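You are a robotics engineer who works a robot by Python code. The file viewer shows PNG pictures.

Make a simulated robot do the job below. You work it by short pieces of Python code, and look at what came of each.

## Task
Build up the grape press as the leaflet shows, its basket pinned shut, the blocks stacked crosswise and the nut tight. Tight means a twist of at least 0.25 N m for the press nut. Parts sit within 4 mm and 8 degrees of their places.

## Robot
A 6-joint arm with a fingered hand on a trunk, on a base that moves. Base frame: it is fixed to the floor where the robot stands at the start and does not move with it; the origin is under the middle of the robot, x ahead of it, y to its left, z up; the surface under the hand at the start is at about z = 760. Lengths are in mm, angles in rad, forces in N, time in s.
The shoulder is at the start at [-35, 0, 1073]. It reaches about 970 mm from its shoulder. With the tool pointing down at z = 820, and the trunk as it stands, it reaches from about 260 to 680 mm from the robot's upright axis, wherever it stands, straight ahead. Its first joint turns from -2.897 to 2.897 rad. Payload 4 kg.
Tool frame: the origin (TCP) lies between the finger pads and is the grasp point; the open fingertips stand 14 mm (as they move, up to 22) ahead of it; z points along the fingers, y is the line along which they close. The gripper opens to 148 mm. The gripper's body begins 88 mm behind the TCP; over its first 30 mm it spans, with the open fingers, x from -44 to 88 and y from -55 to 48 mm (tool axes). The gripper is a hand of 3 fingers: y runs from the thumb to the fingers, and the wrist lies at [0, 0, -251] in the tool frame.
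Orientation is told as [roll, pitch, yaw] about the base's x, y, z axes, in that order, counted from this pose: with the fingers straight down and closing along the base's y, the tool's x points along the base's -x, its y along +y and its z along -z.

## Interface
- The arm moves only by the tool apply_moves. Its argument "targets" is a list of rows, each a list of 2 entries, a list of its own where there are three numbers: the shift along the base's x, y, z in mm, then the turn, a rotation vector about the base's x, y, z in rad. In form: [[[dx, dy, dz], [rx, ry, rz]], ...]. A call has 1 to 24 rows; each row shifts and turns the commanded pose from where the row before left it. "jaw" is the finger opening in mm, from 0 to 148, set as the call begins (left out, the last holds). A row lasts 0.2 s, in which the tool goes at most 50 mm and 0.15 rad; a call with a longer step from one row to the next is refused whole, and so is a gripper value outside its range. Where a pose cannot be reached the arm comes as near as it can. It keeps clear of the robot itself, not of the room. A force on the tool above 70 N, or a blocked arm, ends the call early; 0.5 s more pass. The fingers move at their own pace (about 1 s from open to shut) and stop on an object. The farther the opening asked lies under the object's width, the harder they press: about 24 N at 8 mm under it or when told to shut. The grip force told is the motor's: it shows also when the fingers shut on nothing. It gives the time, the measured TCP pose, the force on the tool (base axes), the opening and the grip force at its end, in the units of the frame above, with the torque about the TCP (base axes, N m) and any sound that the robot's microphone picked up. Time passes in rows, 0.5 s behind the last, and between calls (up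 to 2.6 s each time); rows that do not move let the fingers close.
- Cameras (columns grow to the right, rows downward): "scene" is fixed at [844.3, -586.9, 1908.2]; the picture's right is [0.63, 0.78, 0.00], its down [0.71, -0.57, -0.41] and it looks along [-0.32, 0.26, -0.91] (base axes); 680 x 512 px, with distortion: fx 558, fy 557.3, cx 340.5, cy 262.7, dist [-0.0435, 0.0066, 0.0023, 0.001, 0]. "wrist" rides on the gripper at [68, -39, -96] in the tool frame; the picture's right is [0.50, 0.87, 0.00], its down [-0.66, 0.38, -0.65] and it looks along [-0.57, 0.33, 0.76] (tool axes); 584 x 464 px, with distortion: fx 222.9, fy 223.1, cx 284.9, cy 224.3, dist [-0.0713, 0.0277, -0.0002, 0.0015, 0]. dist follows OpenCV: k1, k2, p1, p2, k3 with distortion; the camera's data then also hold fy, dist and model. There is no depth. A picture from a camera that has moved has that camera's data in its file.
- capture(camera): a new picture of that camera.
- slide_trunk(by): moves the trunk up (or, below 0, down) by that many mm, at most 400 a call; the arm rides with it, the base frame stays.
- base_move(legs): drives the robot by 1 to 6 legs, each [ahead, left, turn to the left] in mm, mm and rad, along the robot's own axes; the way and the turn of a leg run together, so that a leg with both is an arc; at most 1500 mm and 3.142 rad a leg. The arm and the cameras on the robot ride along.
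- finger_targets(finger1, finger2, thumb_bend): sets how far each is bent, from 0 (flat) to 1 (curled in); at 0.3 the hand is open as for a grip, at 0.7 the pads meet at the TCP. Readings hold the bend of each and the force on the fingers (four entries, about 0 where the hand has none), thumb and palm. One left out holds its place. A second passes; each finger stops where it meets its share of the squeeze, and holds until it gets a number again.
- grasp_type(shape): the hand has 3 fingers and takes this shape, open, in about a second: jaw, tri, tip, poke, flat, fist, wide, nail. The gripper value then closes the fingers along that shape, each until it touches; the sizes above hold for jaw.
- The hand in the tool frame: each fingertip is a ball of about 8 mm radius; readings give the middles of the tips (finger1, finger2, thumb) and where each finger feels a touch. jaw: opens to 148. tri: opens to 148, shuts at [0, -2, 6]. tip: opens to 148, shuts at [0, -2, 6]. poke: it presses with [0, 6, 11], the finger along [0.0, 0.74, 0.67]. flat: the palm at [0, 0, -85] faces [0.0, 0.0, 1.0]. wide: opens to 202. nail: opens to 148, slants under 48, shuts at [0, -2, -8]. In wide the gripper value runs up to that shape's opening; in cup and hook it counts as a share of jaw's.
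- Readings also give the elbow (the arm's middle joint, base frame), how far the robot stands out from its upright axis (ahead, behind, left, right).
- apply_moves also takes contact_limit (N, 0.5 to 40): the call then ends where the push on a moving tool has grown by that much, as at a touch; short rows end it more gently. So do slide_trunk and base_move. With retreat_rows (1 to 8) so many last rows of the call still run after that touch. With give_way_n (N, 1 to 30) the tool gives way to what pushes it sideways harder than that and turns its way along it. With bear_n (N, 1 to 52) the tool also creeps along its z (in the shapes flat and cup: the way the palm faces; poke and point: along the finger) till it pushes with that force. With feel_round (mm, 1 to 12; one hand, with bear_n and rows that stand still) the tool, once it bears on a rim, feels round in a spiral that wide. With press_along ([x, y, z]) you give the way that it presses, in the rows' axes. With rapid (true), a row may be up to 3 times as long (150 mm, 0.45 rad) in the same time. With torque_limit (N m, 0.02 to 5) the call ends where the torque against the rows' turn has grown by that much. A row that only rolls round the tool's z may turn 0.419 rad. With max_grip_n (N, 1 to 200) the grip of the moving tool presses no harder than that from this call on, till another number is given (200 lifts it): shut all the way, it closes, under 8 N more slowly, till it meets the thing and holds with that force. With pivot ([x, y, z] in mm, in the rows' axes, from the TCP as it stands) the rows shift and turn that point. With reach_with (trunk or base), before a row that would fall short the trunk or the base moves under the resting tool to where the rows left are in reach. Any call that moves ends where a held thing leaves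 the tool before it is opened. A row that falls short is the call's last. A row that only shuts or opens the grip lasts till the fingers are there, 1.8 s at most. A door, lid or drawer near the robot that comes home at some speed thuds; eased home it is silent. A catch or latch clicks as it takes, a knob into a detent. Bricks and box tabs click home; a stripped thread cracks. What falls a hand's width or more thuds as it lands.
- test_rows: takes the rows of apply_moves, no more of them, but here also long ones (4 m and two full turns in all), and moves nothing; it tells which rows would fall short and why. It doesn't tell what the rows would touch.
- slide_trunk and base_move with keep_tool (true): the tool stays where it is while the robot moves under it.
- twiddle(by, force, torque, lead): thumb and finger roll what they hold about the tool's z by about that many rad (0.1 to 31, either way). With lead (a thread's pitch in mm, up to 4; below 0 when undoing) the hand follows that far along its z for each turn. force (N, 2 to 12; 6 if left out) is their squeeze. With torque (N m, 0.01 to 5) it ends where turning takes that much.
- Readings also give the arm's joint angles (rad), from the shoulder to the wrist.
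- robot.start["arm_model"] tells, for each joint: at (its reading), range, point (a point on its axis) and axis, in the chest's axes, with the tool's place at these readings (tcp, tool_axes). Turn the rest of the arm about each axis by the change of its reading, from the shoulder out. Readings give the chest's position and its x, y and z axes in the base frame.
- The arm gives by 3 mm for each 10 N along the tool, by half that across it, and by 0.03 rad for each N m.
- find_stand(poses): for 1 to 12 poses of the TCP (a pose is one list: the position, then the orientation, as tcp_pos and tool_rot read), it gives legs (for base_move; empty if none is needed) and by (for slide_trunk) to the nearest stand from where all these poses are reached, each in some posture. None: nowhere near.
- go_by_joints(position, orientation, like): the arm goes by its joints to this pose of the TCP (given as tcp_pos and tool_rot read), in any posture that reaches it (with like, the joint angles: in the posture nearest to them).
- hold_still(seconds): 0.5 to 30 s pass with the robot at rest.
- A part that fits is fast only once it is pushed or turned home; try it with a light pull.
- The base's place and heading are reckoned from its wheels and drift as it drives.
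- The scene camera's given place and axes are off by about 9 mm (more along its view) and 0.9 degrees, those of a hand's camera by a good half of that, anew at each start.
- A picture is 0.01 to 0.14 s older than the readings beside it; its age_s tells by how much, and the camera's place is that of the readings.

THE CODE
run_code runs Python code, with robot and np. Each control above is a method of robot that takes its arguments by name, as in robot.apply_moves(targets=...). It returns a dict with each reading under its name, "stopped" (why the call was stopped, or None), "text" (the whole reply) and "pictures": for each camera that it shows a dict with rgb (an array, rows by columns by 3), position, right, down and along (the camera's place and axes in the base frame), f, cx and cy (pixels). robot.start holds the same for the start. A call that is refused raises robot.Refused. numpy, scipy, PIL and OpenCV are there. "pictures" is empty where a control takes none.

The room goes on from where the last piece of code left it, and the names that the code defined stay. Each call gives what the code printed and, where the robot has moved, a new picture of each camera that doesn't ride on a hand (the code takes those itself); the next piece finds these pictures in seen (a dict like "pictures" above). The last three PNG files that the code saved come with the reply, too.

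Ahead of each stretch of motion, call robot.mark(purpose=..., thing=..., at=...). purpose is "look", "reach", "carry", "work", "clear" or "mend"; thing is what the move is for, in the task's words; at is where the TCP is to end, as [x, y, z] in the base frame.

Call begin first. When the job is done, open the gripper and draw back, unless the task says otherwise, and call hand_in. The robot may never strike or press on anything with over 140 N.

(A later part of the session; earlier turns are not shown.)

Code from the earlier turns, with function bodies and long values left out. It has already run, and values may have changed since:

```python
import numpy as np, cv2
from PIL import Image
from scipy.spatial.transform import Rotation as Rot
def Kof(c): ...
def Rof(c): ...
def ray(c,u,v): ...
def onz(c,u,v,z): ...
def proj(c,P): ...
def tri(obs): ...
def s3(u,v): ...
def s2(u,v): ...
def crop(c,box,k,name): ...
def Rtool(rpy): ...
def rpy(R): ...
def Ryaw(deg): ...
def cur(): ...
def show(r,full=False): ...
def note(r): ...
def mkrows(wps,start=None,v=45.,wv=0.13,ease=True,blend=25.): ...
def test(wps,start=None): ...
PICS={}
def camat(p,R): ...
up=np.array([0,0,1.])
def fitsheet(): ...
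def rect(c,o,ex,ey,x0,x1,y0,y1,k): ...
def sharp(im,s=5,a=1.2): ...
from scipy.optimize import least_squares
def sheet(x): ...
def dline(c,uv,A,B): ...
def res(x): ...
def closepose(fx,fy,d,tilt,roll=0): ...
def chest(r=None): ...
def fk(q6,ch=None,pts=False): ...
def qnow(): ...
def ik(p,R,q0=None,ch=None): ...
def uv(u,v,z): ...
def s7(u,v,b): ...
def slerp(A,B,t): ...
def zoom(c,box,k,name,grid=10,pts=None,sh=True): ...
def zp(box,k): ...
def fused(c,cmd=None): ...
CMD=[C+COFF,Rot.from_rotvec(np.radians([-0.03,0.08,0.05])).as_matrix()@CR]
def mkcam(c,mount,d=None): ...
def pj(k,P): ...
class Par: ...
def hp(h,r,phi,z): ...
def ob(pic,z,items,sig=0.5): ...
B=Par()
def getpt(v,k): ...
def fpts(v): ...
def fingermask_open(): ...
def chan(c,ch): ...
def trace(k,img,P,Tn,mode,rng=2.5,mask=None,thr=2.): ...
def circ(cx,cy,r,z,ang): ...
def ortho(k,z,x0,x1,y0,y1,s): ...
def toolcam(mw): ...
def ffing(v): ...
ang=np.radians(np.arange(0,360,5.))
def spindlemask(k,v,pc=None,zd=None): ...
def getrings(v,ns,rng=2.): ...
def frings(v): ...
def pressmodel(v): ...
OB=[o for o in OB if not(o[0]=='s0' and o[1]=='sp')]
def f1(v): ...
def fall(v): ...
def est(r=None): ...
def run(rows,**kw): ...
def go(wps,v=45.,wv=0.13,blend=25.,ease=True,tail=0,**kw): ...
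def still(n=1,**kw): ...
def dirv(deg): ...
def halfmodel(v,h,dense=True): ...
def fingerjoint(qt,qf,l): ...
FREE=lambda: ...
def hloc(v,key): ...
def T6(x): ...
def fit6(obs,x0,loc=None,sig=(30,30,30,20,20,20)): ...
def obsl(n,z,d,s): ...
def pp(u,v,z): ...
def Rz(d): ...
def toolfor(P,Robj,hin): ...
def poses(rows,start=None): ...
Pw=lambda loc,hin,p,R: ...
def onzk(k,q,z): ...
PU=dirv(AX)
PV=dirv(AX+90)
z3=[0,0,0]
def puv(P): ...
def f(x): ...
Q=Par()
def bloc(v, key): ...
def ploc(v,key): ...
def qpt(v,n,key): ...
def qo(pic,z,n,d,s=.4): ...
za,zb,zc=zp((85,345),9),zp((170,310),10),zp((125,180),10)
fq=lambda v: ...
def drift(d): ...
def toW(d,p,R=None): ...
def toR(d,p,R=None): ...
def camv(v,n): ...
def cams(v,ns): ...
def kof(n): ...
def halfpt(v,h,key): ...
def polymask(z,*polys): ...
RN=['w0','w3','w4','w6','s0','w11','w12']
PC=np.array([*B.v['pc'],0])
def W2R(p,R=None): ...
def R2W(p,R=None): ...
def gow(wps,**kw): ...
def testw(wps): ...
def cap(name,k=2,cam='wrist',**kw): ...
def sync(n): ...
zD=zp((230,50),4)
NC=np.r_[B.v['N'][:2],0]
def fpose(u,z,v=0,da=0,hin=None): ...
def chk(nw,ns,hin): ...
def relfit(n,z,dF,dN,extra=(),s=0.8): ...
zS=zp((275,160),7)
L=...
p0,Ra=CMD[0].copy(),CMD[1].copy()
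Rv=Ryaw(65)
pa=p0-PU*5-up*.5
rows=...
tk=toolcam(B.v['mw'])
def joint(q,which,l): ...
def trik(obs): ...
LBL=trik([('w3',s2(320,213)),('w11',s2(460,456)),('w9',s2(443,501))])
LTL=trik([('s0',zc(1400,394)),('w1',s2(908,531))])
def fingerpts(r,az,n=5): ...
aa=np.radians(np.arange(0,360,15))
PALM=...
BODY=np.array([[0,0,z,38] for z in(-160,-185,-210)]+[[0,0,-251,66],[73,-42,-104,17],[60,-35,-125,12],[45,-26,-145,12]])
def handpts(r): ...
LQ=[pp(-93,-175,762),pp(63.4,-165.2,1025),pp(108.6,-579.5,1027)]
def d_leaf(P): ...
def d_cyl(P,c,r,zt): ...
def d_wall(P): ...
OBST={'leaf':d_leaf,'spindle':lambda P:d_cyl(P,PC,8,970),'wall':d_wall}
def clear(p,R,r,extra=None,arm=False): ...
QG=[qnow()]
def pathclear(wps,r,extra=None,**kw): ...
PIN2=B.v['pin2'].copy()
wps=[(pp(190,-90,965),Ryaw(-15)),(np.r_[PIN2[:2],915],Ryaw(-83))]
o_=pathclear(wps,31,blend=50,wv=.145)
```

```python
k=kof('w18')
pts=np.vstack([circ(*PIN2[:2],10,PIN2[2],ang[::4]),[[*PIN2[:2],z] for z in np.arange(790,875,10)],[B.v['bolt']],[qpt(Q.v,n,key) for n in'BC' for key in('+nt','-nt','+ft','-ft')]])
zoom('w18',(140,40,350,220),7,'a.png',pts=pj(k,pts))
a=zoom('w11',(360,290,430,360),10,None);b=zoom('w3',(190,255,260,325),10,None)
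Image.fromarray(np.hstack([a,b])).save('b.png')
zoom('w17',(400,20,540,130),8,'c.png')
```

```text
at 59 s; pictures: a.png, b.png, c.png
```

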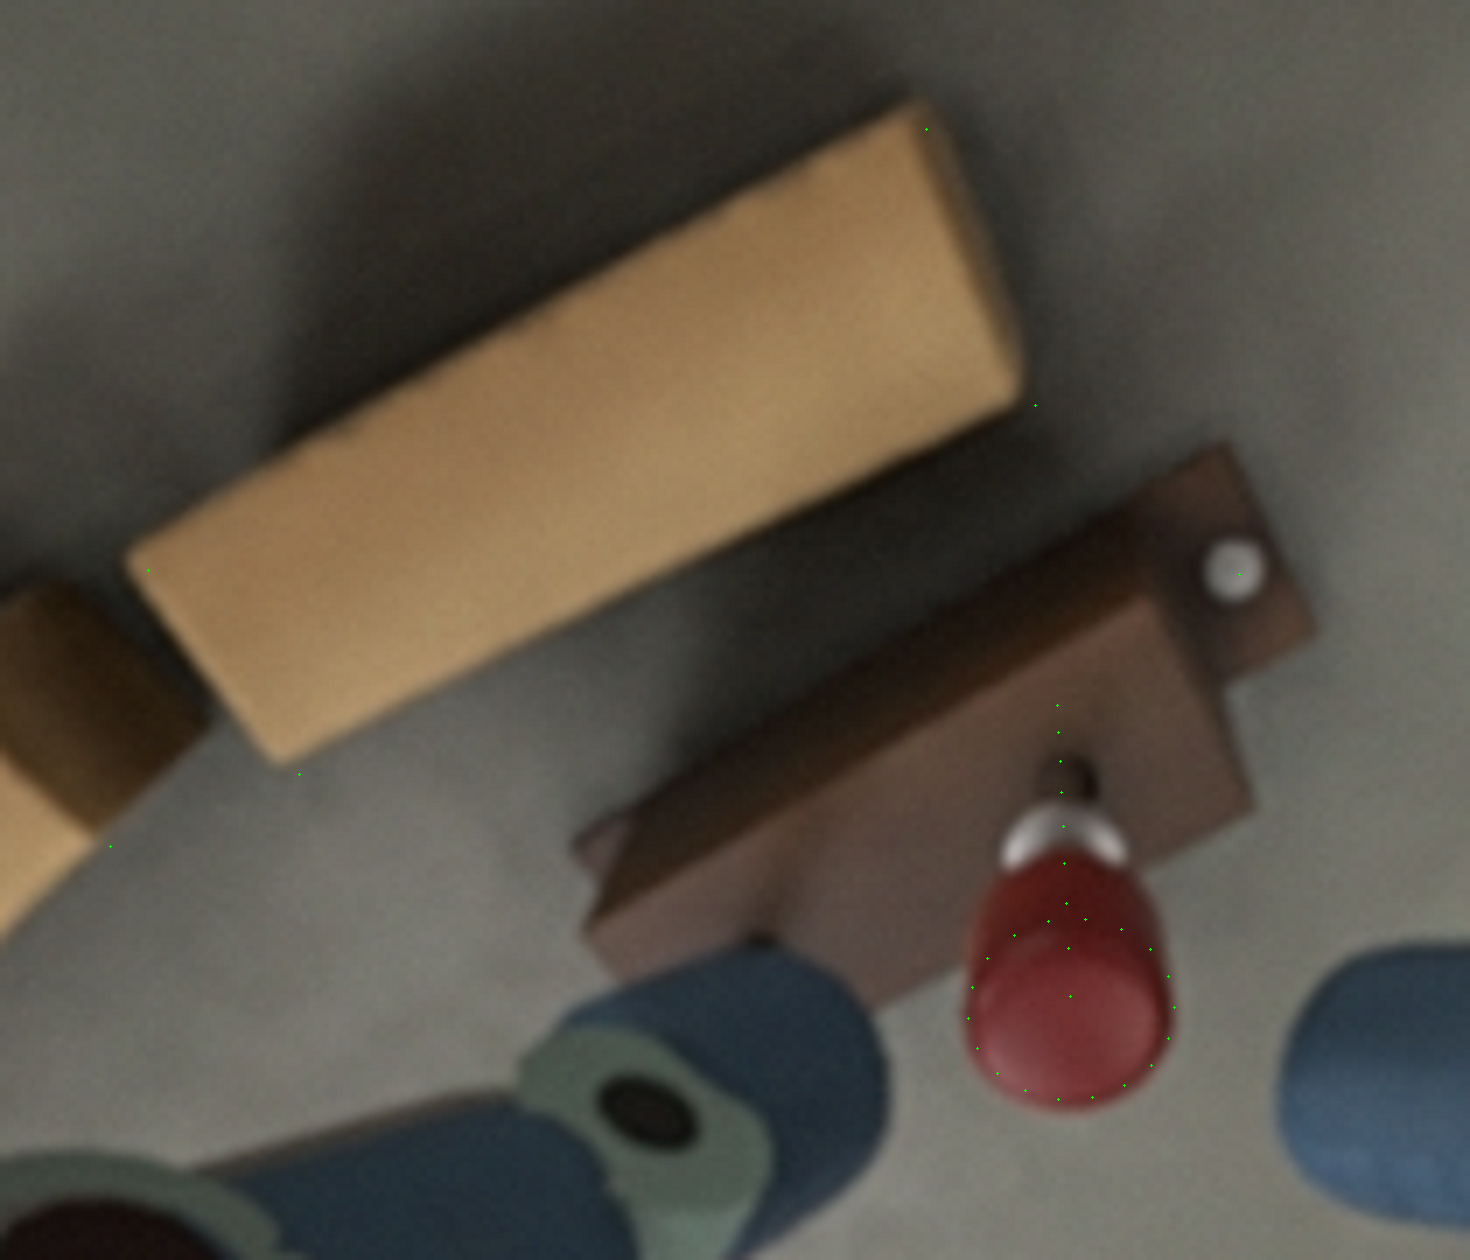

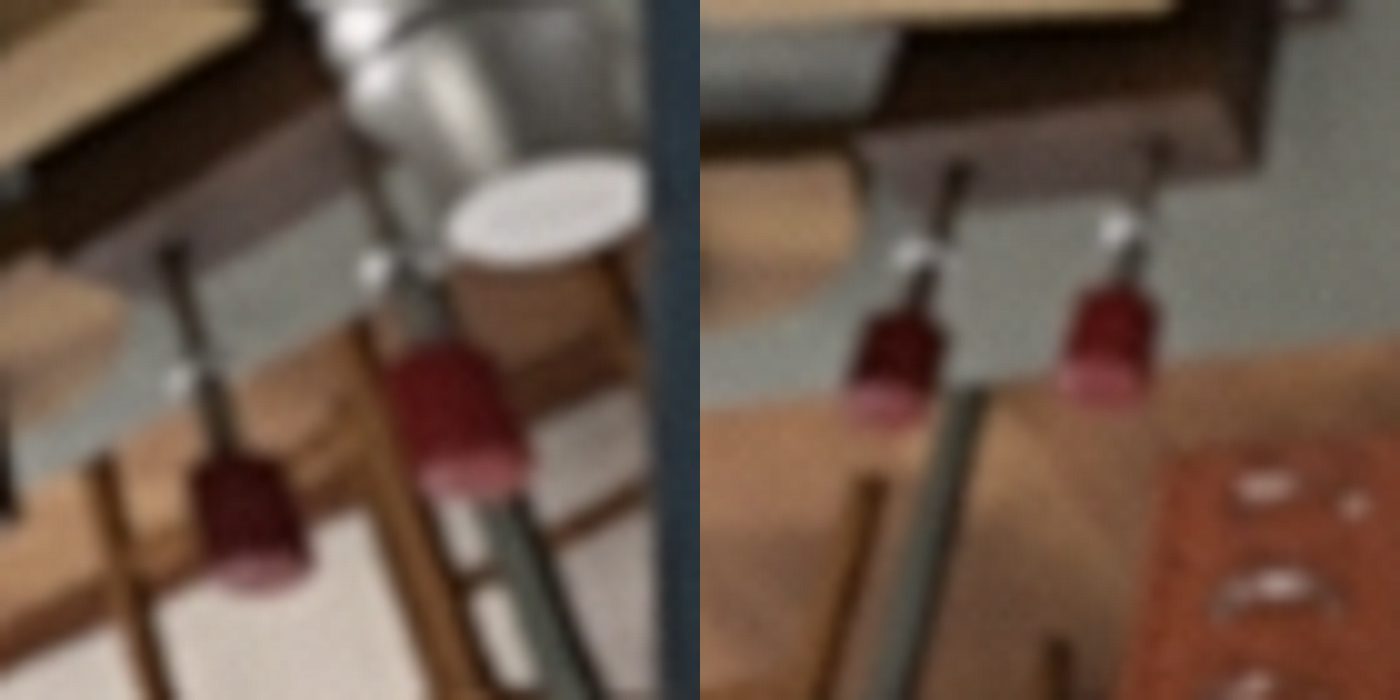

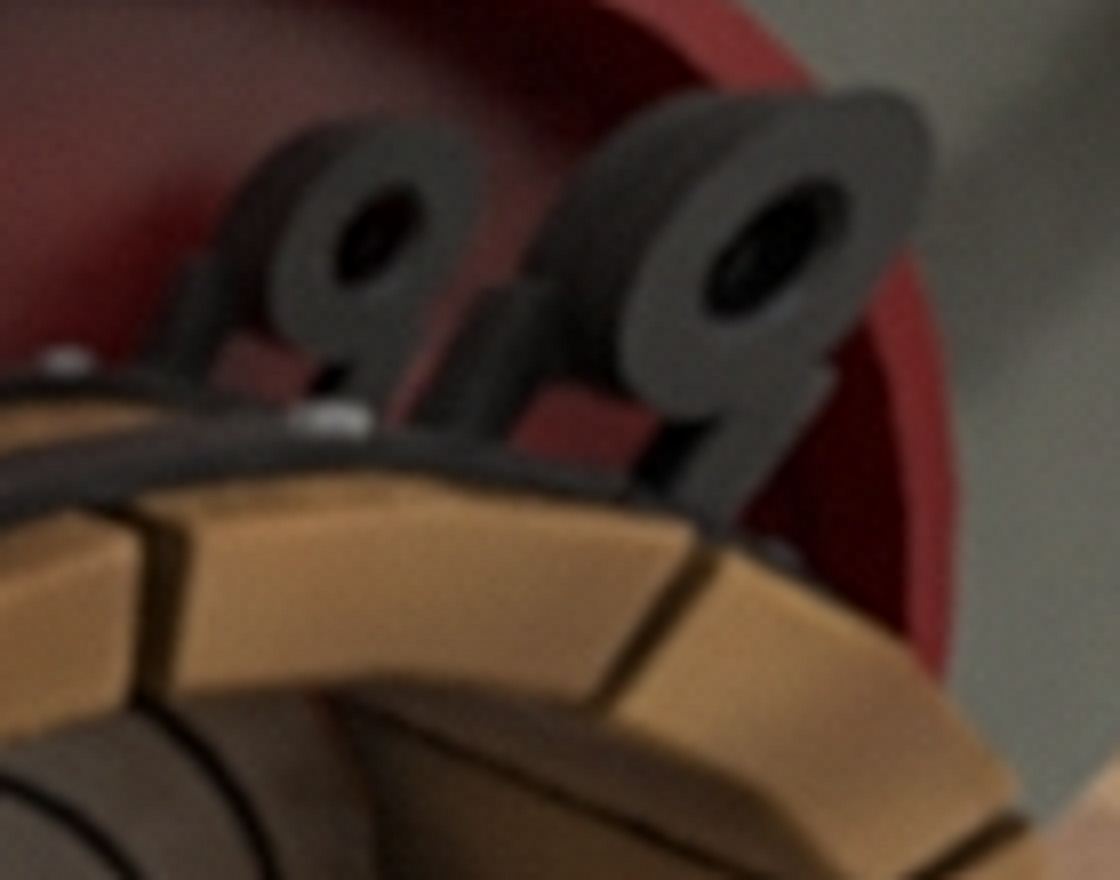

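```python
z18=zp((140,40),7);z11=zp((360,290),10);z3_=zp((190,255),10);z17=zp((400,20),8)
ob('w18',z18,{'pin2':(1068,1020),'bolt':(1235,569)},0.5);ob('w11',z11,{'pin2':(470,470),'pin1':(262,570)},0.5)
ob('s0',zb,{'pin2':(1230,328),'pin1':(978,400),'bolt':(1405,453)},0.4)
B.add('F',L.v['F'])
ob('w17',z17,{'N.eBu':(778,251),'N.eBl':(380,231),'F.g1i':(147,697),'F.cAo':(698,527),'N.cBo':(728,551),'F.cAi':(590,699),'N.cBi':(607,714),'F.r0u':(335,418),'F.r0l':(65,360)},0.6)
ob('w17',s2,{'F.g2i':(720,259),'F.g3i':(645,338),'F.g4i':(618,419),'N.g6i':(953,216),'N.g5i':(1018,268),'N.g4i':(1023,344),'redhole':(654,550)},0.8)
ob('s18',zS,{'F.eBu':(812,240),'F.eBl':(798,322),'N.eBu':(124,411),'N.eBl':(137,490),'F.g1m':(249,470),'F.g2m':(355,543),'F.g3m':(487,556),'F.g4m':(610,526),'F.g5m':(708,447),'F.g6m':(754,343),'N.g1m':(676,142),'N.g2m':(571,86),'N.g3m':(454,70),'N.g4m':(338,93),'N.g5m':(242,161),'N.g6m':(190,260)},0.4)
PICS['w17']['mask']=polymask(s2,[(735,270),(800,235),(870,225),(885,290),(850,355),(800,335),(690,335),(660,370),(660,325)])
for n in('w17','w18'): B.add('d'+n,np.zeros(6),[.4,.4,.4,.06,.06,.06])
RN+=['w17'];RG=getrings(B.v,RN,2.);B.solve(fall,FREE())
B.show(['mw','st2','dw17','dw18','zt','zf','N','F','sp','zd','pin1','pin2'])
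for o__,r in zip(OB,fpts(B.v)):
    if np.abs(r).max()>2 and o__[0] in('w17','w18','s18'): print(o__[:2],r*o__[3])
print('collar2',trik([('w18',z18(1066,850)),('w11',z11(400,265)),('w3',z3_(425,228))]))
print('hole2',trik([('w18',z18(1072,785)),('w3',z3_(457,148)),('s0',zb(1255,437))]))
print('headbot2',trik([('w11',z11(437,365)),('w3',z3_(418,295)),('w18',z18(1066,912))]))
print('collar1',trik([('w11',z11(203,378)),('w3',z3_(222,255)),('s0',zb(1003,473))]))
print('hole1',trik([('w11',z11(172,248)),('w3',z3_(256,168)),('s0',zb(1018,507))]))
for h,e in(('N','eBu'),('F','eAu'),('F','eBu'),('N','eAu')): print(h,e,halfpt(B.v,h,e))
```

```text
mw [-5.54, -3.65, 5.24, 0.09, -0.23, 0.13] ± [0.17, 1.27, 1.45, 0.05, 0.05, 0.05]
st2 [-0.49, -0.92, 0.37, -0.01, -0.01, -0.36] ± [0.53, 0.64, 0.37, 0.08, 0.07, 0.08]
dw17 [-0.22, -0.01, 0.14, 0.0, 0.04, -0.01] ± [0.32, 0.33, 0.33, 0.06, 0.06, 0.06]
dw18 [0.14, 0.03, 0.0, -0.0, -0.01, -0.0] ± [0.36, 0.37, 0.39, 0.06, 0.06, 0.06]
zt [760.43] ± [1.65]
zf [810.25] ± [1.63]
N [387.31, -200.08, 156.43] ± [0.34, 0.36, 0.11]
F [386.45, -200.04, -23.71] ± [0.4, 0.39, 0.17]
sp [386.6, -200.94, 969.8] ± [0.33, 0.36, 1.93]
zd [816.01] ± [1.9]
pin1 [534.13, -508.37, 873.56] ± [0.78, 0.8, 2.04]
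pin2 [553.16, -462.1, 873.81] ± [0.68, 0.73, 2.0]
('w17', 'N.eBu') [-1.6 -0.3]
('w17', 'F.g4i') [-0.7 -1.6]
('w17', 'N.g6i') [31.6 26. ]
('w17', 'N.g5i') [ 3.4 38.5]
('w17', 'N.g4i') [-17.6  37.6]
('s18', 'F.g2m') [ 0.2 -0.8]
('s18', 'N.g2m') [ 0.8 -0.7]
('s18', 'N.g3m') [ 0.1 -0.9]
collar2 (array([ 553.2, -461.5,  837. ]), array([-0.2,  0. , -0.4,  0. ,  1.1,  0.4]))
hole2 (array([ 556.6, -463.7,  809.7]), array([-0.2,  0.2,  0.3, -0.3,  0.3, -0.3]))
headbot2 (array([ 551.8, -460. ,  856.3]), array([-0.5, -0.1,  0.3,  0.5,  0.1, -0. ]))
collar1 (array([ 536. , -510.9,  835.5]), array([ 0. , -0.4,  0.7,  0.5, -0.7, -0.3]))
hole1 (array([ 537.1, -510.4,  809.1]), array([-0.2,  0. ,  0.4,  0.1, -0.2, -0. ]))
N eBu [ 344.  -299.3  885.6]
F eAu [ 342.9 -299.1  877.3]
F eBu [ 430.  -101.   885.6]
N eAu [ 430.6 -100.9  877.3]
at 59 s; pictures: none, as the robot has not moved
```

```python
OB=[o for o in OB if not(o[0]=='w17' and o[1] in('N.g6i','N.g5i','N.g4i'))]
ob('w17',s2,{'N.g6i':(1018,268),'N.g5i':(1023,344)},0.8)
B.solve(fall,FREE());B.show(['st2','N','F','sp','pin1','pin2'])
PC=np.array([*B.v['pc'],0]);NC=np.r_[(B.v['N'][:2]+B.v['F'][:2])/2,0]
PIN2=B.v['pin2'].copy();PIN1=B.v['pin1'].copy()
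sync('w18')
gp=np.r_[PIN2[:2]+[.3,-.1],869.5]
gow([(gp,Ryaw(-83))],v=18)
def shut(minf=15,**kw):
    r=still(1,jaw=0,**kw)
    for i in range(3):
        if r['finger_force']>=minf: break
        r=still(2)
    return r
r=shut()
cap('w19')
```

```text
st2 [-0.57, -0.88, 0.27, 0.0, -0.04, -0.33] ± [0.53, 0.64, 0.37, 0.08, 0.07, 0.08]
N [387.25, -200.05, 156.4] ± [0.34, 0.36, 0.11]
F [386.49, -200.15, -23.65] ± [0.4, 0.39, 0.17]
sp [386.59, -200.97, 969.8] ± [0.33, 0.36, 1.93]
pin1 [534.09, -508.31, 873.52] ± [0.78, 0.8, 2.04]
pin2 [553.13, -462.03, 873.78] ± [0.68, 0.73, 2.0]
t 60.4 stop None pos [555.0, -460.4, 869.1] rpy° [  0.   -0.1 -82.5] F [-0.5, 0.1, -0.7] M [0.03, 0.01, 0.02] gap 37.1 ff 0.0
   q [0.335, 0.616, 0.0, 1.494, 0.07, 0.871, -0.496] tips [[21.7, 12.1, 6.7], [-21.0, 12.5, 5.9], [-0.2, -26.1, 6.9]] fF [0.0, 0.1, 0.0, 0.1, 0.1, 0.0] base [42.6, -281.8, 0.009]
    ["joints allow a turn about the tool's z of: [3.491, -2.443]"]
   est [ 554.7 -460.1  868.8] est-cmd [-0.4  0.8 -0.4] [-0.09, -0.07, 0.2]
t 62.1 stop None pos [555.1, -460.5, 869.4] rpy° [  0.   -0.2 -82.5] F [0.4, 0.3, -0.2] M [-0.02, 0.01, 0.01] gap 19.4 ff 24.1
   q [0.335, 0.614, 0.0, 1.496, 0.07, 0.871, -0.496] tips [[13.5, 7.0, 5.5], [-13.7, 8.6, 5.8], [0.8, -15.4, 3.5]] fF [20.2, 20.5, 0.0, 0.1, 19.9, 0.1] base [42.6, -281.8, 0.009]
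    ['mean force: [-0.04, 0.02, 0.2]', 'touch: [[8.2, 6.1, 4.5], [-10.0, 5.9, 5.0], [-0.3, -10.6, 4.3]]', "joints allow a turn about the tool's z of: [3.491, -2.443]"]
   est [ 554.5 -460.1  869.3] est-cmd [-0.5  0.9  0. ] [-0.15, -0.08, 0.2]
w19 fused [ 554.9 -460.   869.3] [0.03, -0.15, -82.46] -cmd [-0.2  1.4  0.1]
at 62 s; pictures: scene, w19.png
```

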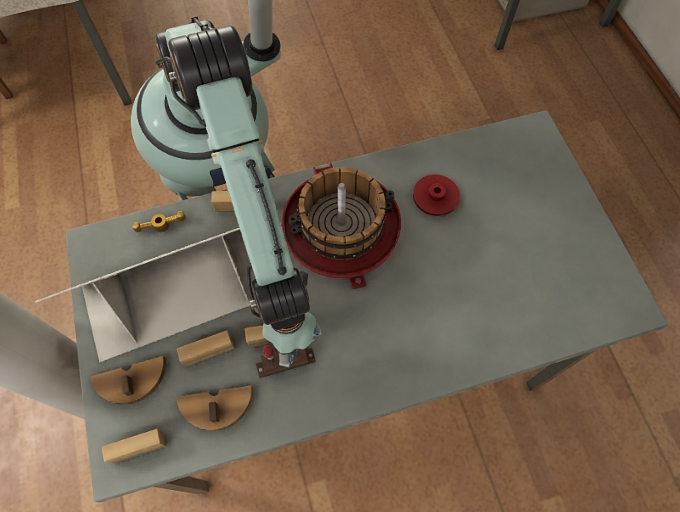

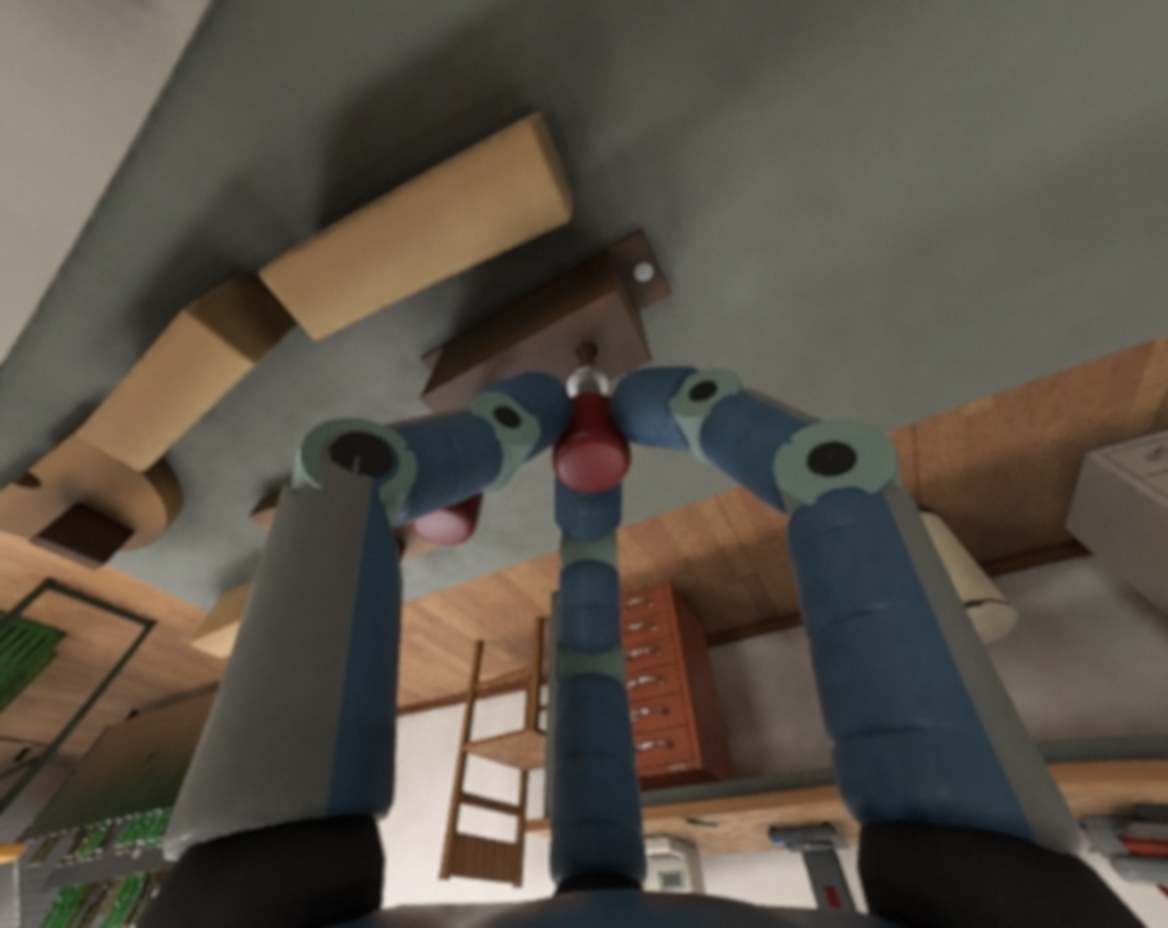

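```python
EYE_R=(halfpt(B.v,'N','eBu')+halfpt(B.v,'F','eAu'))/2;EYE_R[2]=885.6
EYE_L=(halfpt(B.v,'F','eBu')+halfpt(B.v,'N','eAu'))/2;EYE_L[2]=885.6
PINX=np.array([[0,0,z,3] for z in np.arange(10,106,8)])
p0=R2W(CMD[0])
wps=[(p0+up*75,Ryaw(-83)),(pp(170,-110,1005),Ryaw(-72)),(pp(50,-78,1015),Ryaw(-60)),(np.r_[EYE_R[:2],1008],Ryaw(-58))]
o_=pathclear(wps,16,PINX,v=30,blend=18);assert o_['leaf']>12 and o_['wall']>5
robot.mark(purpose='carry',thing='first pin',at=[*EYE_R[:2].round(),920])
gow(wps,v=30,blend=18,tail=1)
cap('w20');cap('s20',3,'scene',save=False)
zoom('s20',(255,170,335,250),12,'b.png');zoom('w20',(240,100,350,260),8,'a.png')
```

```text
15 rows, clearances {'leaf': 33.86, 'spindle': 69.18, 'wall': 12.06, 'arm': 145.96, 'q4': 1.46, 'q7': 2.36}
t 65.6 stop None pos [344.7, -300.1, 1009.1] rpy° [ -0.1  -0.5 -57.5] F [0.1, -0.4, -1.0] M [0.02, 0.02, -0.01] gap 19.3 ff 23.9
   q [0.072, -0.152, 0.0, 2.229, 0.005, 0.892, -0.63] tips [[12.8, 7.4, 4.9], [-13.7, 8.6, 5.8], [0.2, -13.9, 4.1]] fF [21.1, 21.3, 0.0, 0.0, 19.3, 0.0] base [42.6, -281.8, 0.009]
    ['touch: [[7.8, 5.0, 4.9], [-10.2, 5.0, 4.7], [-0.1, -9.0, 4.8]]', "joints allow a turn about the tool's z of: [3.665, -2.269]"]
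   est [ 343.7 -300.1 1008.9] est-cmd [-0.6 -0.9  1.1] [-0.46, -0.2, 0.16]
w20 fused [ 343.9 -299.5 1008.8] [-0.08, -0.41, -57.47] -cmd [-0.6 -0.4  1.3]
at 66 s; pictures: scene, w20.png, b.png, a.png
```

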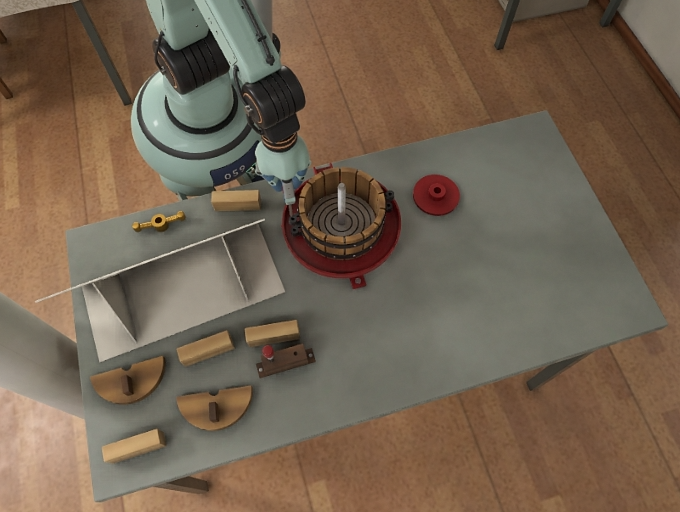

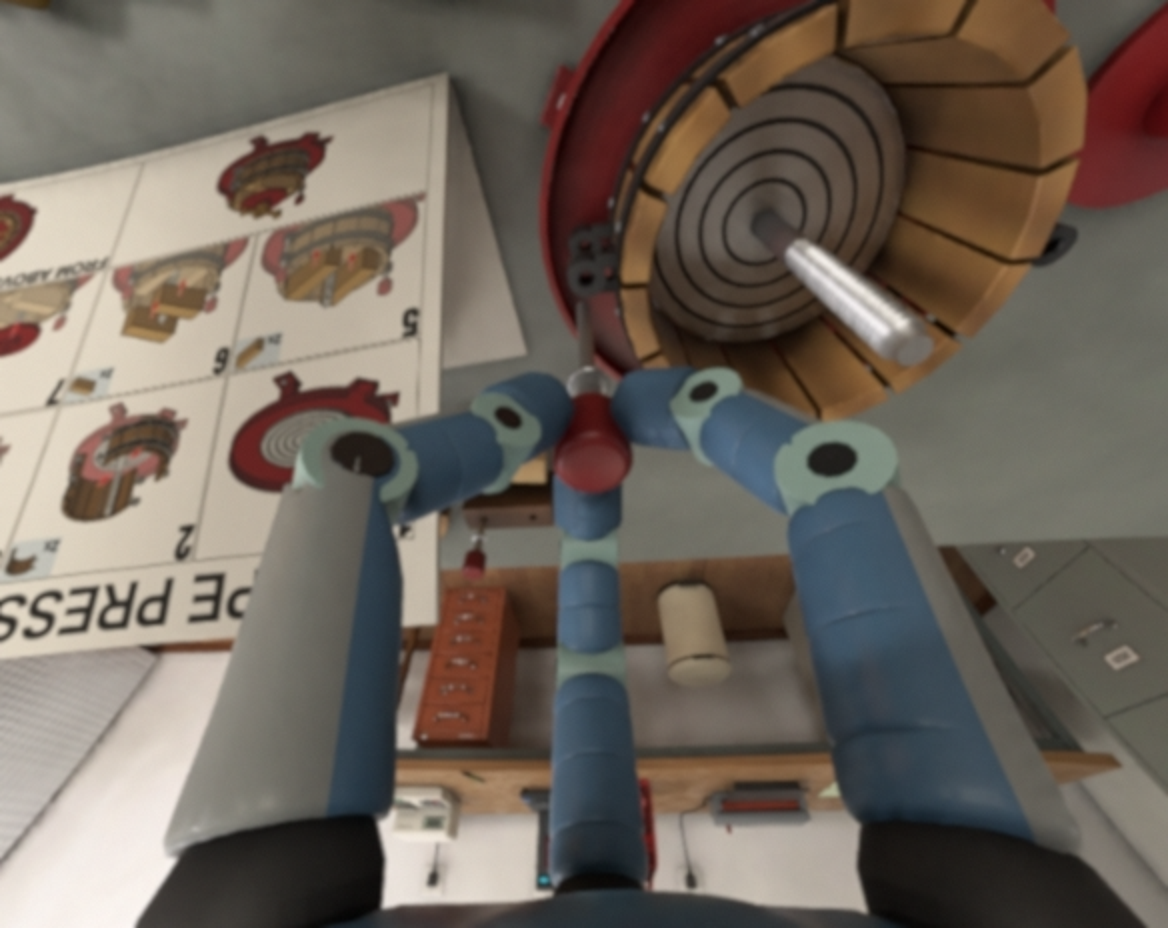

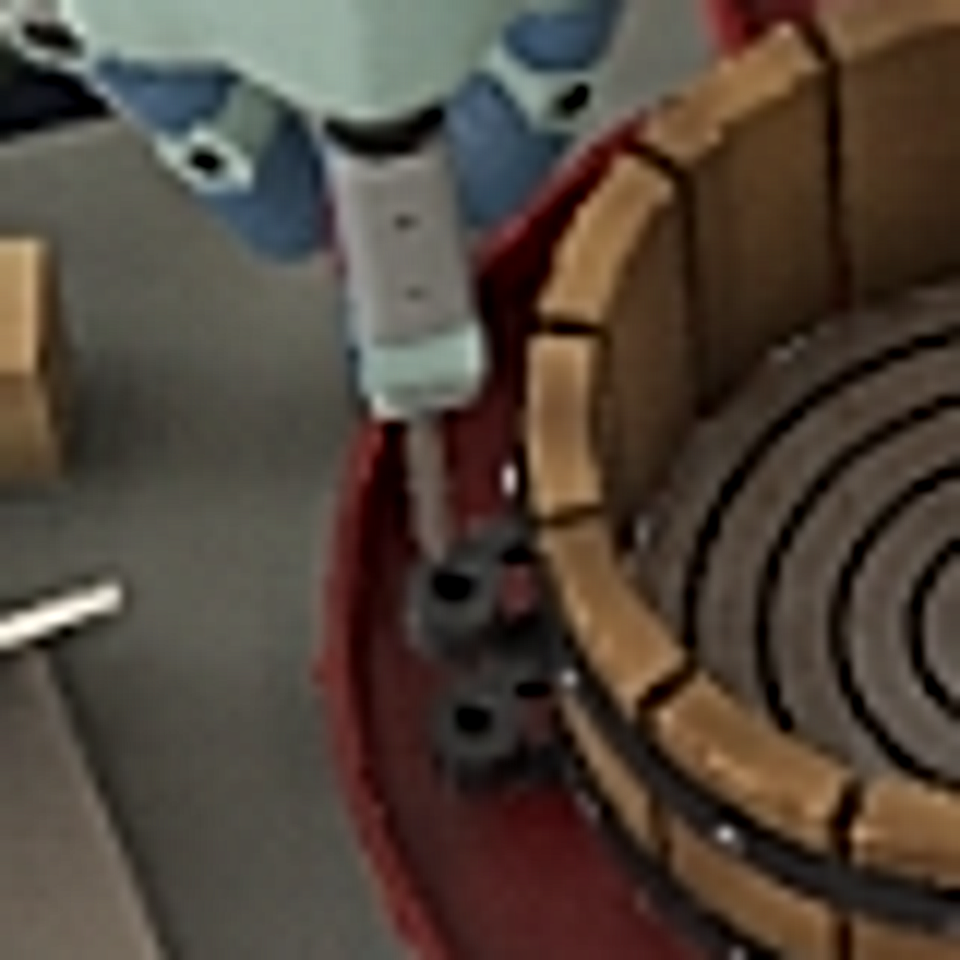

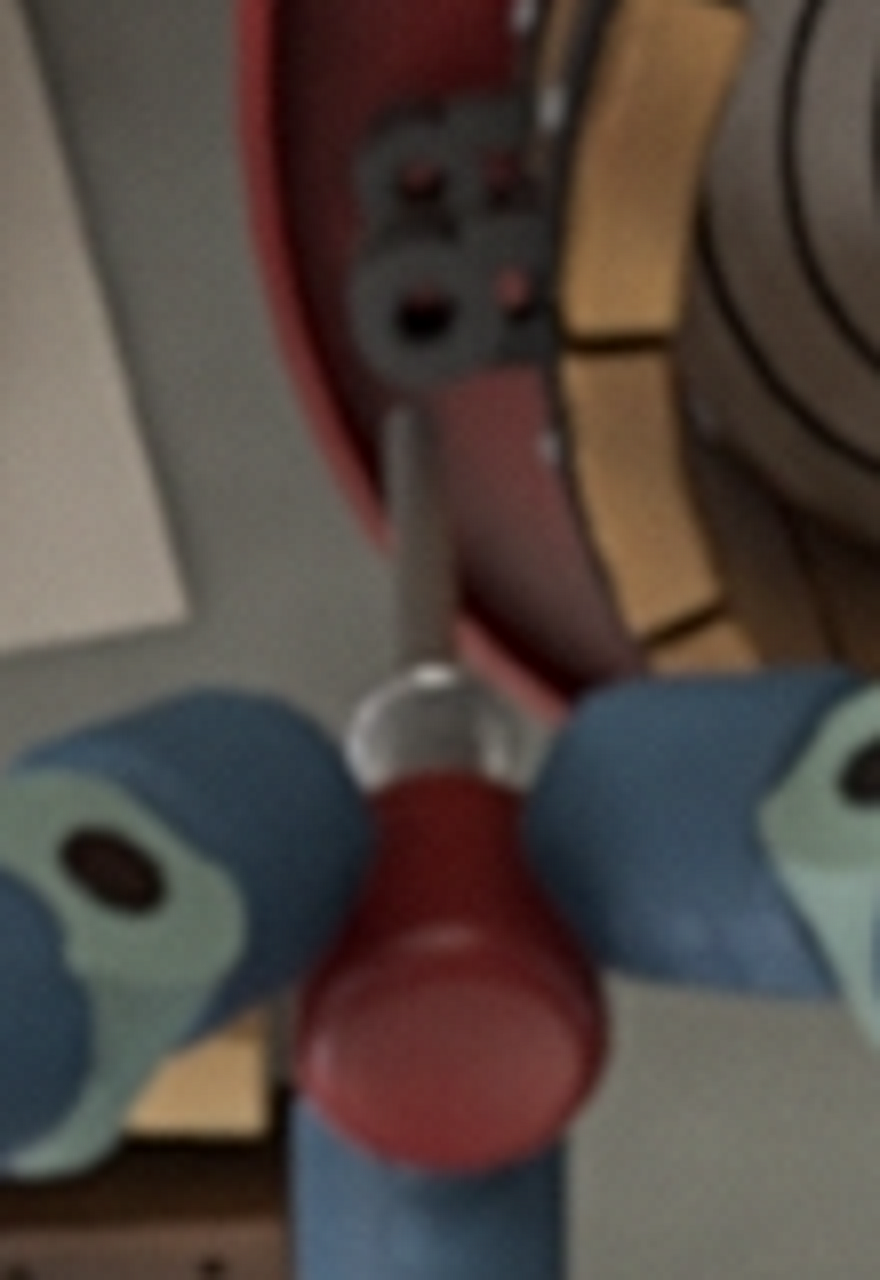

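```python
def enh(n,box,k,lo=20,hi=130,pts=None):
    im=zoom(n,box,k,None,sh=False).astype(np.float32);im=cv2.GaussianBlur(im,(0,0),k*.25);im=np.clip((im-lo)/(hi-lo),0,1)*255;im=np.ascontiguousarray(im.astype(np.uint8))
    if pts is not None:
        for q in np.atleast_2d(pts): cv2.circle(im,(int(round((q[0]-box[0]+.5)*k-.5)),int(round((q[1]-box[1]+.5)*k-.5))),2,(0,255,0),-1)
    return im
PICS['w20']['mask']=polymask(s2,[(745,110),(830,65),(885,110),(895,200),(860,260),(800,215),(765,200),(745,235),(800,300),(760,335),(680,325),(662,260),(690,180)])
def addpic(n,rings=True,full=False):
    global RG
    B.add('d'+n,np.zeros(6),[.4,.4,.4,.06,.06,.06])
    if rings: RN.append(n);RG=getrings(B.v,RN,2.5)
    B.solve(fall,FREE() if full else ['d'+n,PICS[n]['stand']]);B.show(['d'+n,PICS[n]['stand']])
    print([(j,len(a),round(float(np.sqrt(np.mean(r**2))*.6),2)) for (m,j,a,q,nn),r in zip(RG,frings(B.v)) if m==n])
z20=zp((240,100),8)
ob('w20',z20,{'N.eBu':(425,311),'N.eBl':(420,181),'N.cBo':(566,335),'N.cBi':(668,333),'F.cAo':(566,354),'F.cAi':(670,352),'F.g1i':(722,609)},0.6)
ob('w20',s2,{'sp':(910,349),'stFR':(527,354)},0.8)
addpic('w20')
ax=np.array([[*EYE_R[:2],z] for z in(834.5,885.6,895,905,915)])
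Image.fromarray(np.hstack([enh('w20',(275,115,315,175),16,pts=pj(kof('w20'),ax)),enh('s20',(278,195,308,235),24,pts=pj(kof('s20'),ax))])).save('a.png')
```

```text
dw20 [0.54, -0.41, 0.29, -0.04, -0.03, -0.02] ± [0.2, 0.18, 0.25, 0.05, 0.05, 0.06]
st2 [-0.53, -0.9, 0.31, -0.0, -0.03, -0.33] ± [0.08, 0.06, 0.14, 0.05, 0.04, 0.02]
[(0, 56, 0.08), (1, 61, 0.07), (2, 62, 0.07), (3, 36, 0.1)]
at 66 s; pictures: a.png
```

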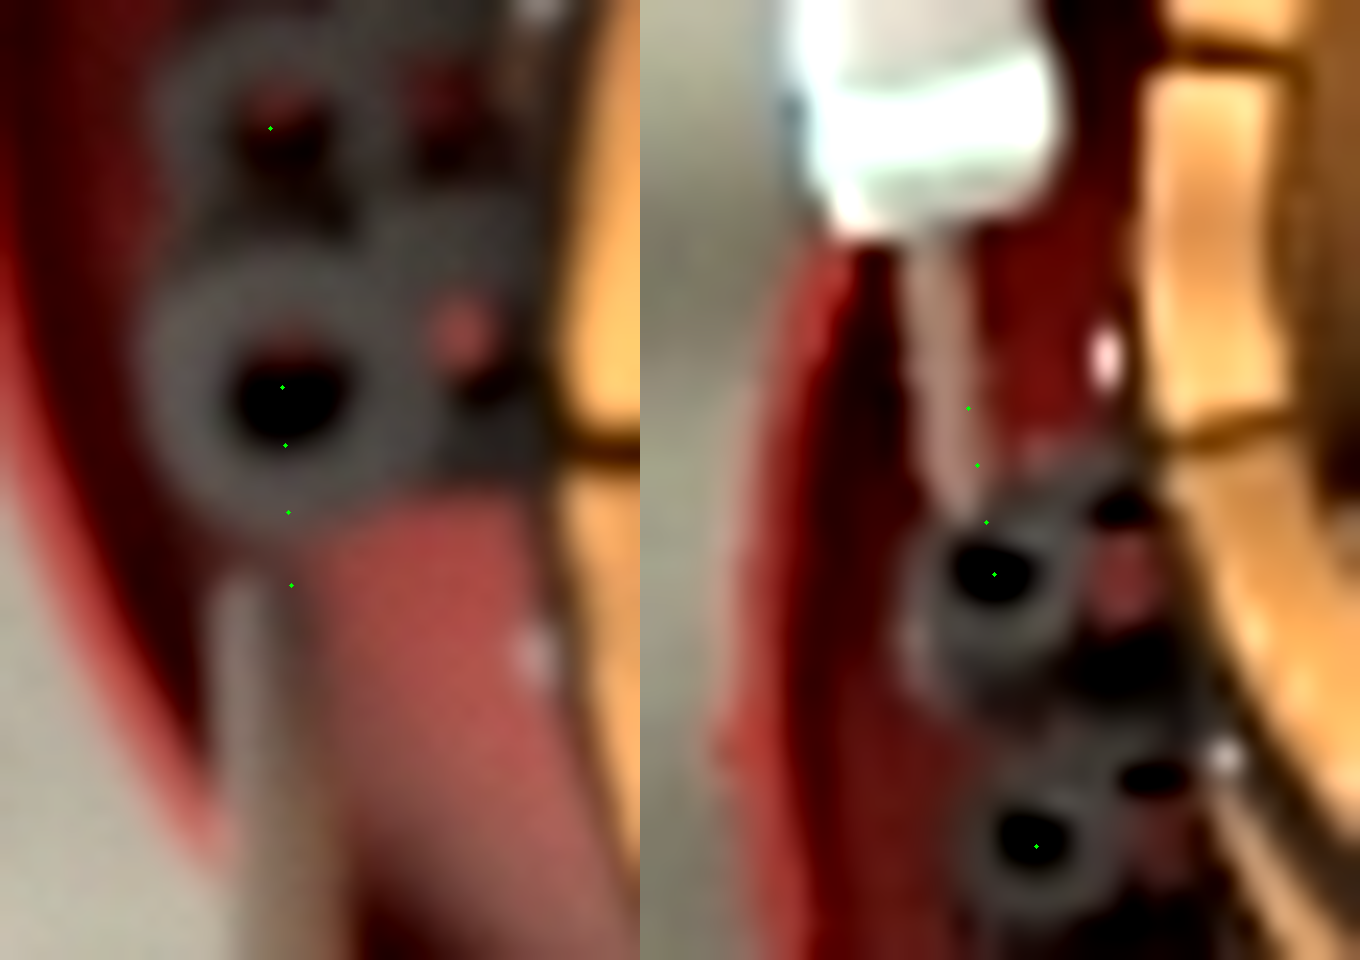

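```python
tip,e=trik([('w20',zp((275,115),16)(260,595)),('s20',zp((278,195),24)(955-640,478))]);print('tip',tip,e,'rel eye',(tip-EYE_R)@PU,(tip-EYE_R)@PV)
p,R=R2W(*(lambda c,d:(c[0]+d[:3],Rot.from_rotvec(np.radians(d[3:])).as_matrix()@c[1]))(PICS['w20']['fz'],B.v['dw20']));print('tcp',p,'tip in tool',R.T@(tip-p))
k=kof('w20')
for nm,q,dz in(('top',(452,1063),4.5),('collar',(435,745),-32.3)):
    P=onzk(k,z20(*q),p[2]+dz);print(nm,P,R.T@(P-p),puv(P)-puv(EYE_R))
k=kof('w19');p19,R19=R2W(*PICS['w19']['fz']);P=onzk(k,s2(586,353),809.5);print('rack hole in tool',R19.T@(P-p19))
```

```text
tip [ 345.5 -302.1  909. ] [-0.1 -0.   0.2 -0. ] rel eye 2.982490090460075 -1.889722232566403
tcp [ 343.7 -299.9 1009.3] tip in tool [ -2.    0.4 100.3]
top [ 345.8 -300.4 1013.8] [-1.5  1.5 -4.5] [  2.5  -0.2 128.2]
collar [ 345.  -300.4  977. ] [-0.8  0.9 32.3] [ 1.8 -0.4 91.4]
rack hole in tool [-3.7  2.5 60.1]
at 66 s; pictures: none, as the robot has not moved
```

```python
def pinpose(eye,ztip,tipT,headT,Rnom):
    a=Rnom@(tipT-headT);a/=np.linalg.norm(a);w_=np.cross(a,[0,0,-1.]);R=Rot.from_rotvec(w_).as_matrix()@Rnom
    return np.r_[eye[:2],ztip]-R@tipT,R
tipT=np.array([-1.7,0.3,100.3]);headT=np.array([-0.5,0.9,4.7])
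CMD[0],CMD[1]=W2R(p,R)
gow([pinpose(EYE_R,893,tipT,headT,Ryaw(-58))],v=8,tail=1)
cap('w21',save=False);cap('s21',3,'scene',save=False)
p,R=R2W(*PICS['w21']['fz']);t=p+R@tipT;print('tip rel eye',puv(t)-puv(EYE_R))
Image.fromarray(np.hstack([enh('w21',(275,115,315,175),16,pts=pj(kof('w21'),np.vstack([ax,t]))),enh('s21',(278,195,308,235),24,pts=pj(kof('s21'),np.vstack([ax,t])))])).save('a.png')
```

```text
t 66.9 stop None pos [345.0, -298.3, 991.9] rpy° [  0.5   0.7 -57.5] F [-0.9, 0.8, -0.4] M [0.01, 0.03, 0.04] gap 19.4 ff 24.4
   q [0.086, -0.122, 0.0, 2.251, 0.038, 0.843, -0.667] tips [[12.8, 7.4, 4.9], [-13.7, 8.6, 5.8], [0.2, -13.9, 4.1]] fF [22.0, 21.5, 0.0, 0.0, 18.4, 0.1] base [42.6, -281.8, 0.009]
    ['touch: [[8.8, 6.5, 4.7], [-8.7, 5.8, 4.8], [0.4, -8.9, 3.8]]', "joints allow a turn about the tool's z of: [3.665, -2.269]"]
   est [ 344.1 -298.7  992.1] est-cmd [ 0.9  0.7 -1. ] [0.02, -0.21, 0.19]
w21 fused [ 343.6 -298.8  992.3] [0.52, 0.71, -57.45] -cmd [ 0.5  0.8 -1.1]
tip rel eye [0.4 0.9 6.7]
at 67 s; pictures: scene, a.png
```

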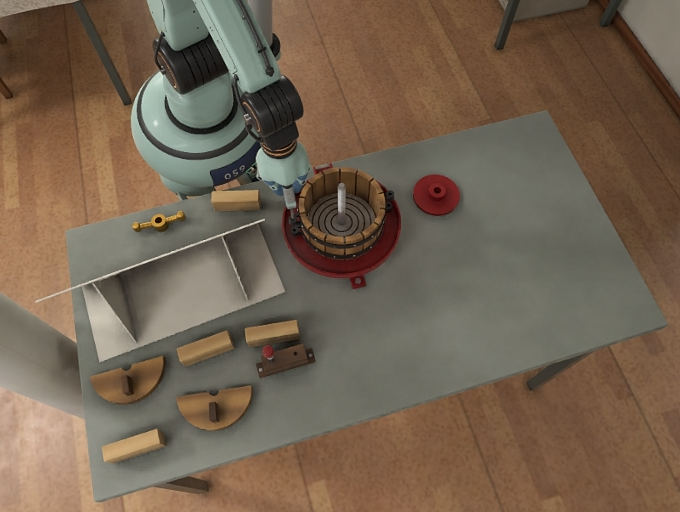

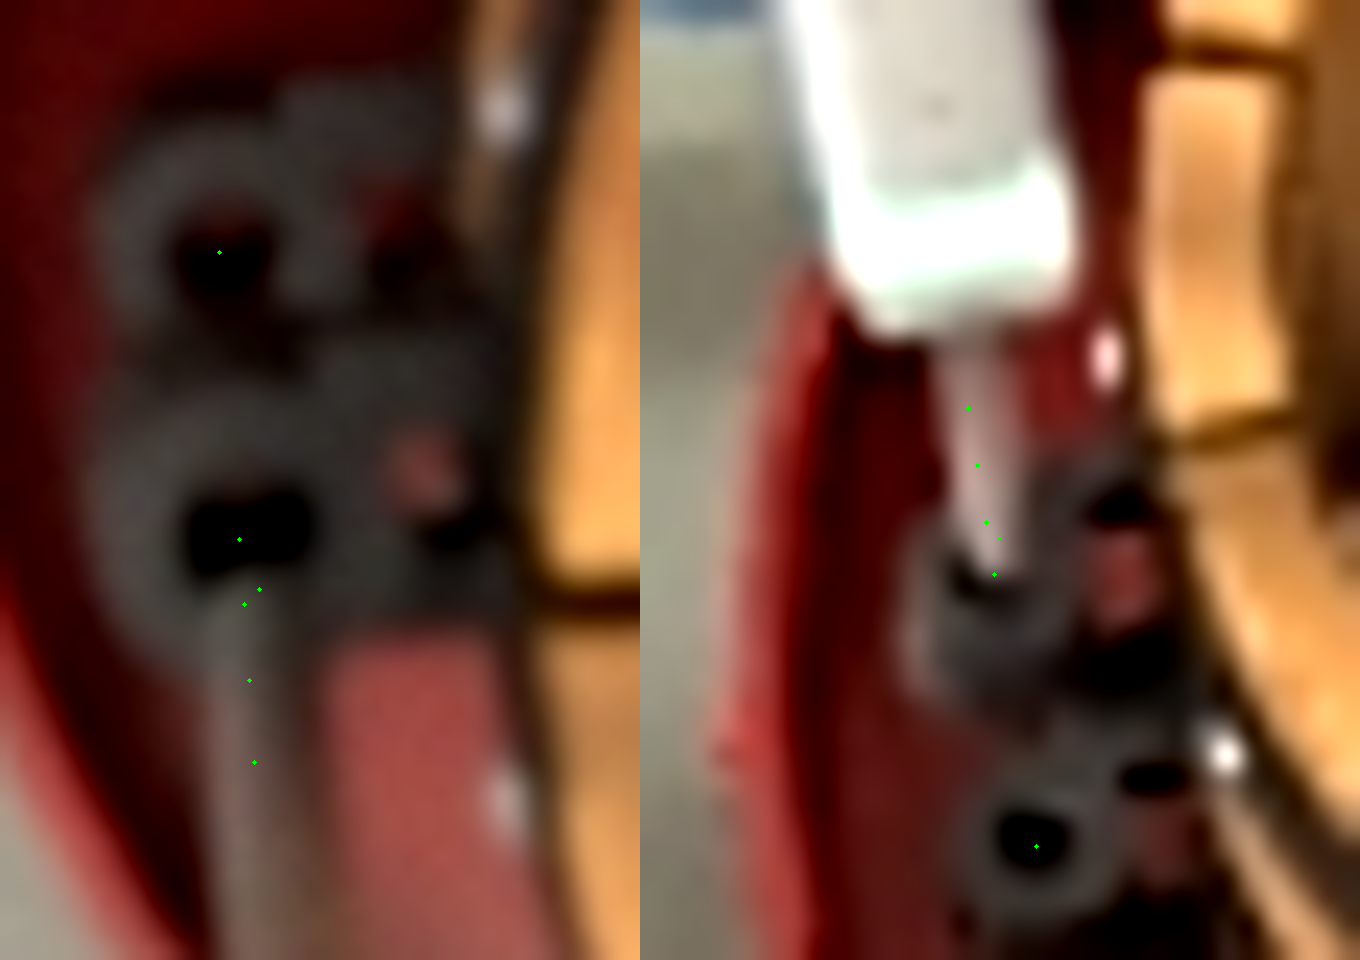

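```python
robot.mark(purpose='work',thing='first pin',at=[*EYE_R[:2].round(),921])
d=-0.4*PU-0.5*PV
rows=[[(d+up*-2).tolist(),z3]]+[[[0,0,-3],z3]]*3+[[[0,0,-4.5],z3]]*12+[[[0,0,-2],z3]]*5
r=run(rows,contact_limit=5)
cap('w22',save=False);cap('s22',3,'scene',save=False)
Image.fromarray(np.hstack([zoom('w22',(240,130,350,260),7,None)[:900],zoom('s22',(265,180,325,255),12,None)])).save('a.png')
```

```text
t 71.8 stop stopped in row 21: the force on the tool changed by as much as was asked; the commanded pose now lies on the row's line, as far along as the tool got pos [342.6, -299.1, 921.0] rpy° [  0.5   0.7 -57.5] F [-0.6, -1.1, 0.7] M [0.02, 0.0, -0.02] gap 18.7 ff 24.3
   q [0.082, 0.021, 0.0, 2.34, 0.049, 0.613, -0.677] tips [[12.8, 7.4, 4.9], [-13.7, 8.6, 5.8], [0.2, -13.9, 4.1]] fF [23.4, 22.8, 0.1, 0.0, 19.2, 0.0] base [42.6, -281.8, 0.009]
    ['touch: [[7.9, 6.6, 5.2], [-10.1, 7.1, 4.6], [0.1, -9.8, 4.0]]', "joints allow a turn about the tool's z of: [3.665, -2.269]", "stopped in row 21: the force on the tool changed by as much as was asked; the commanded pose now lies on the row's line, as far along as the tool got"]
   est [ 341.9 -298.9  921. ] est-cmd [0. 0. 0.] [0.0, 0.0, 0.0]
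w22 fused [ 342.  -298.6  921.2] [0.52, 0.73, -57.45] -cmd [0.3 0.3 0.3]
at 72 s; pictures: scene, a.png
```

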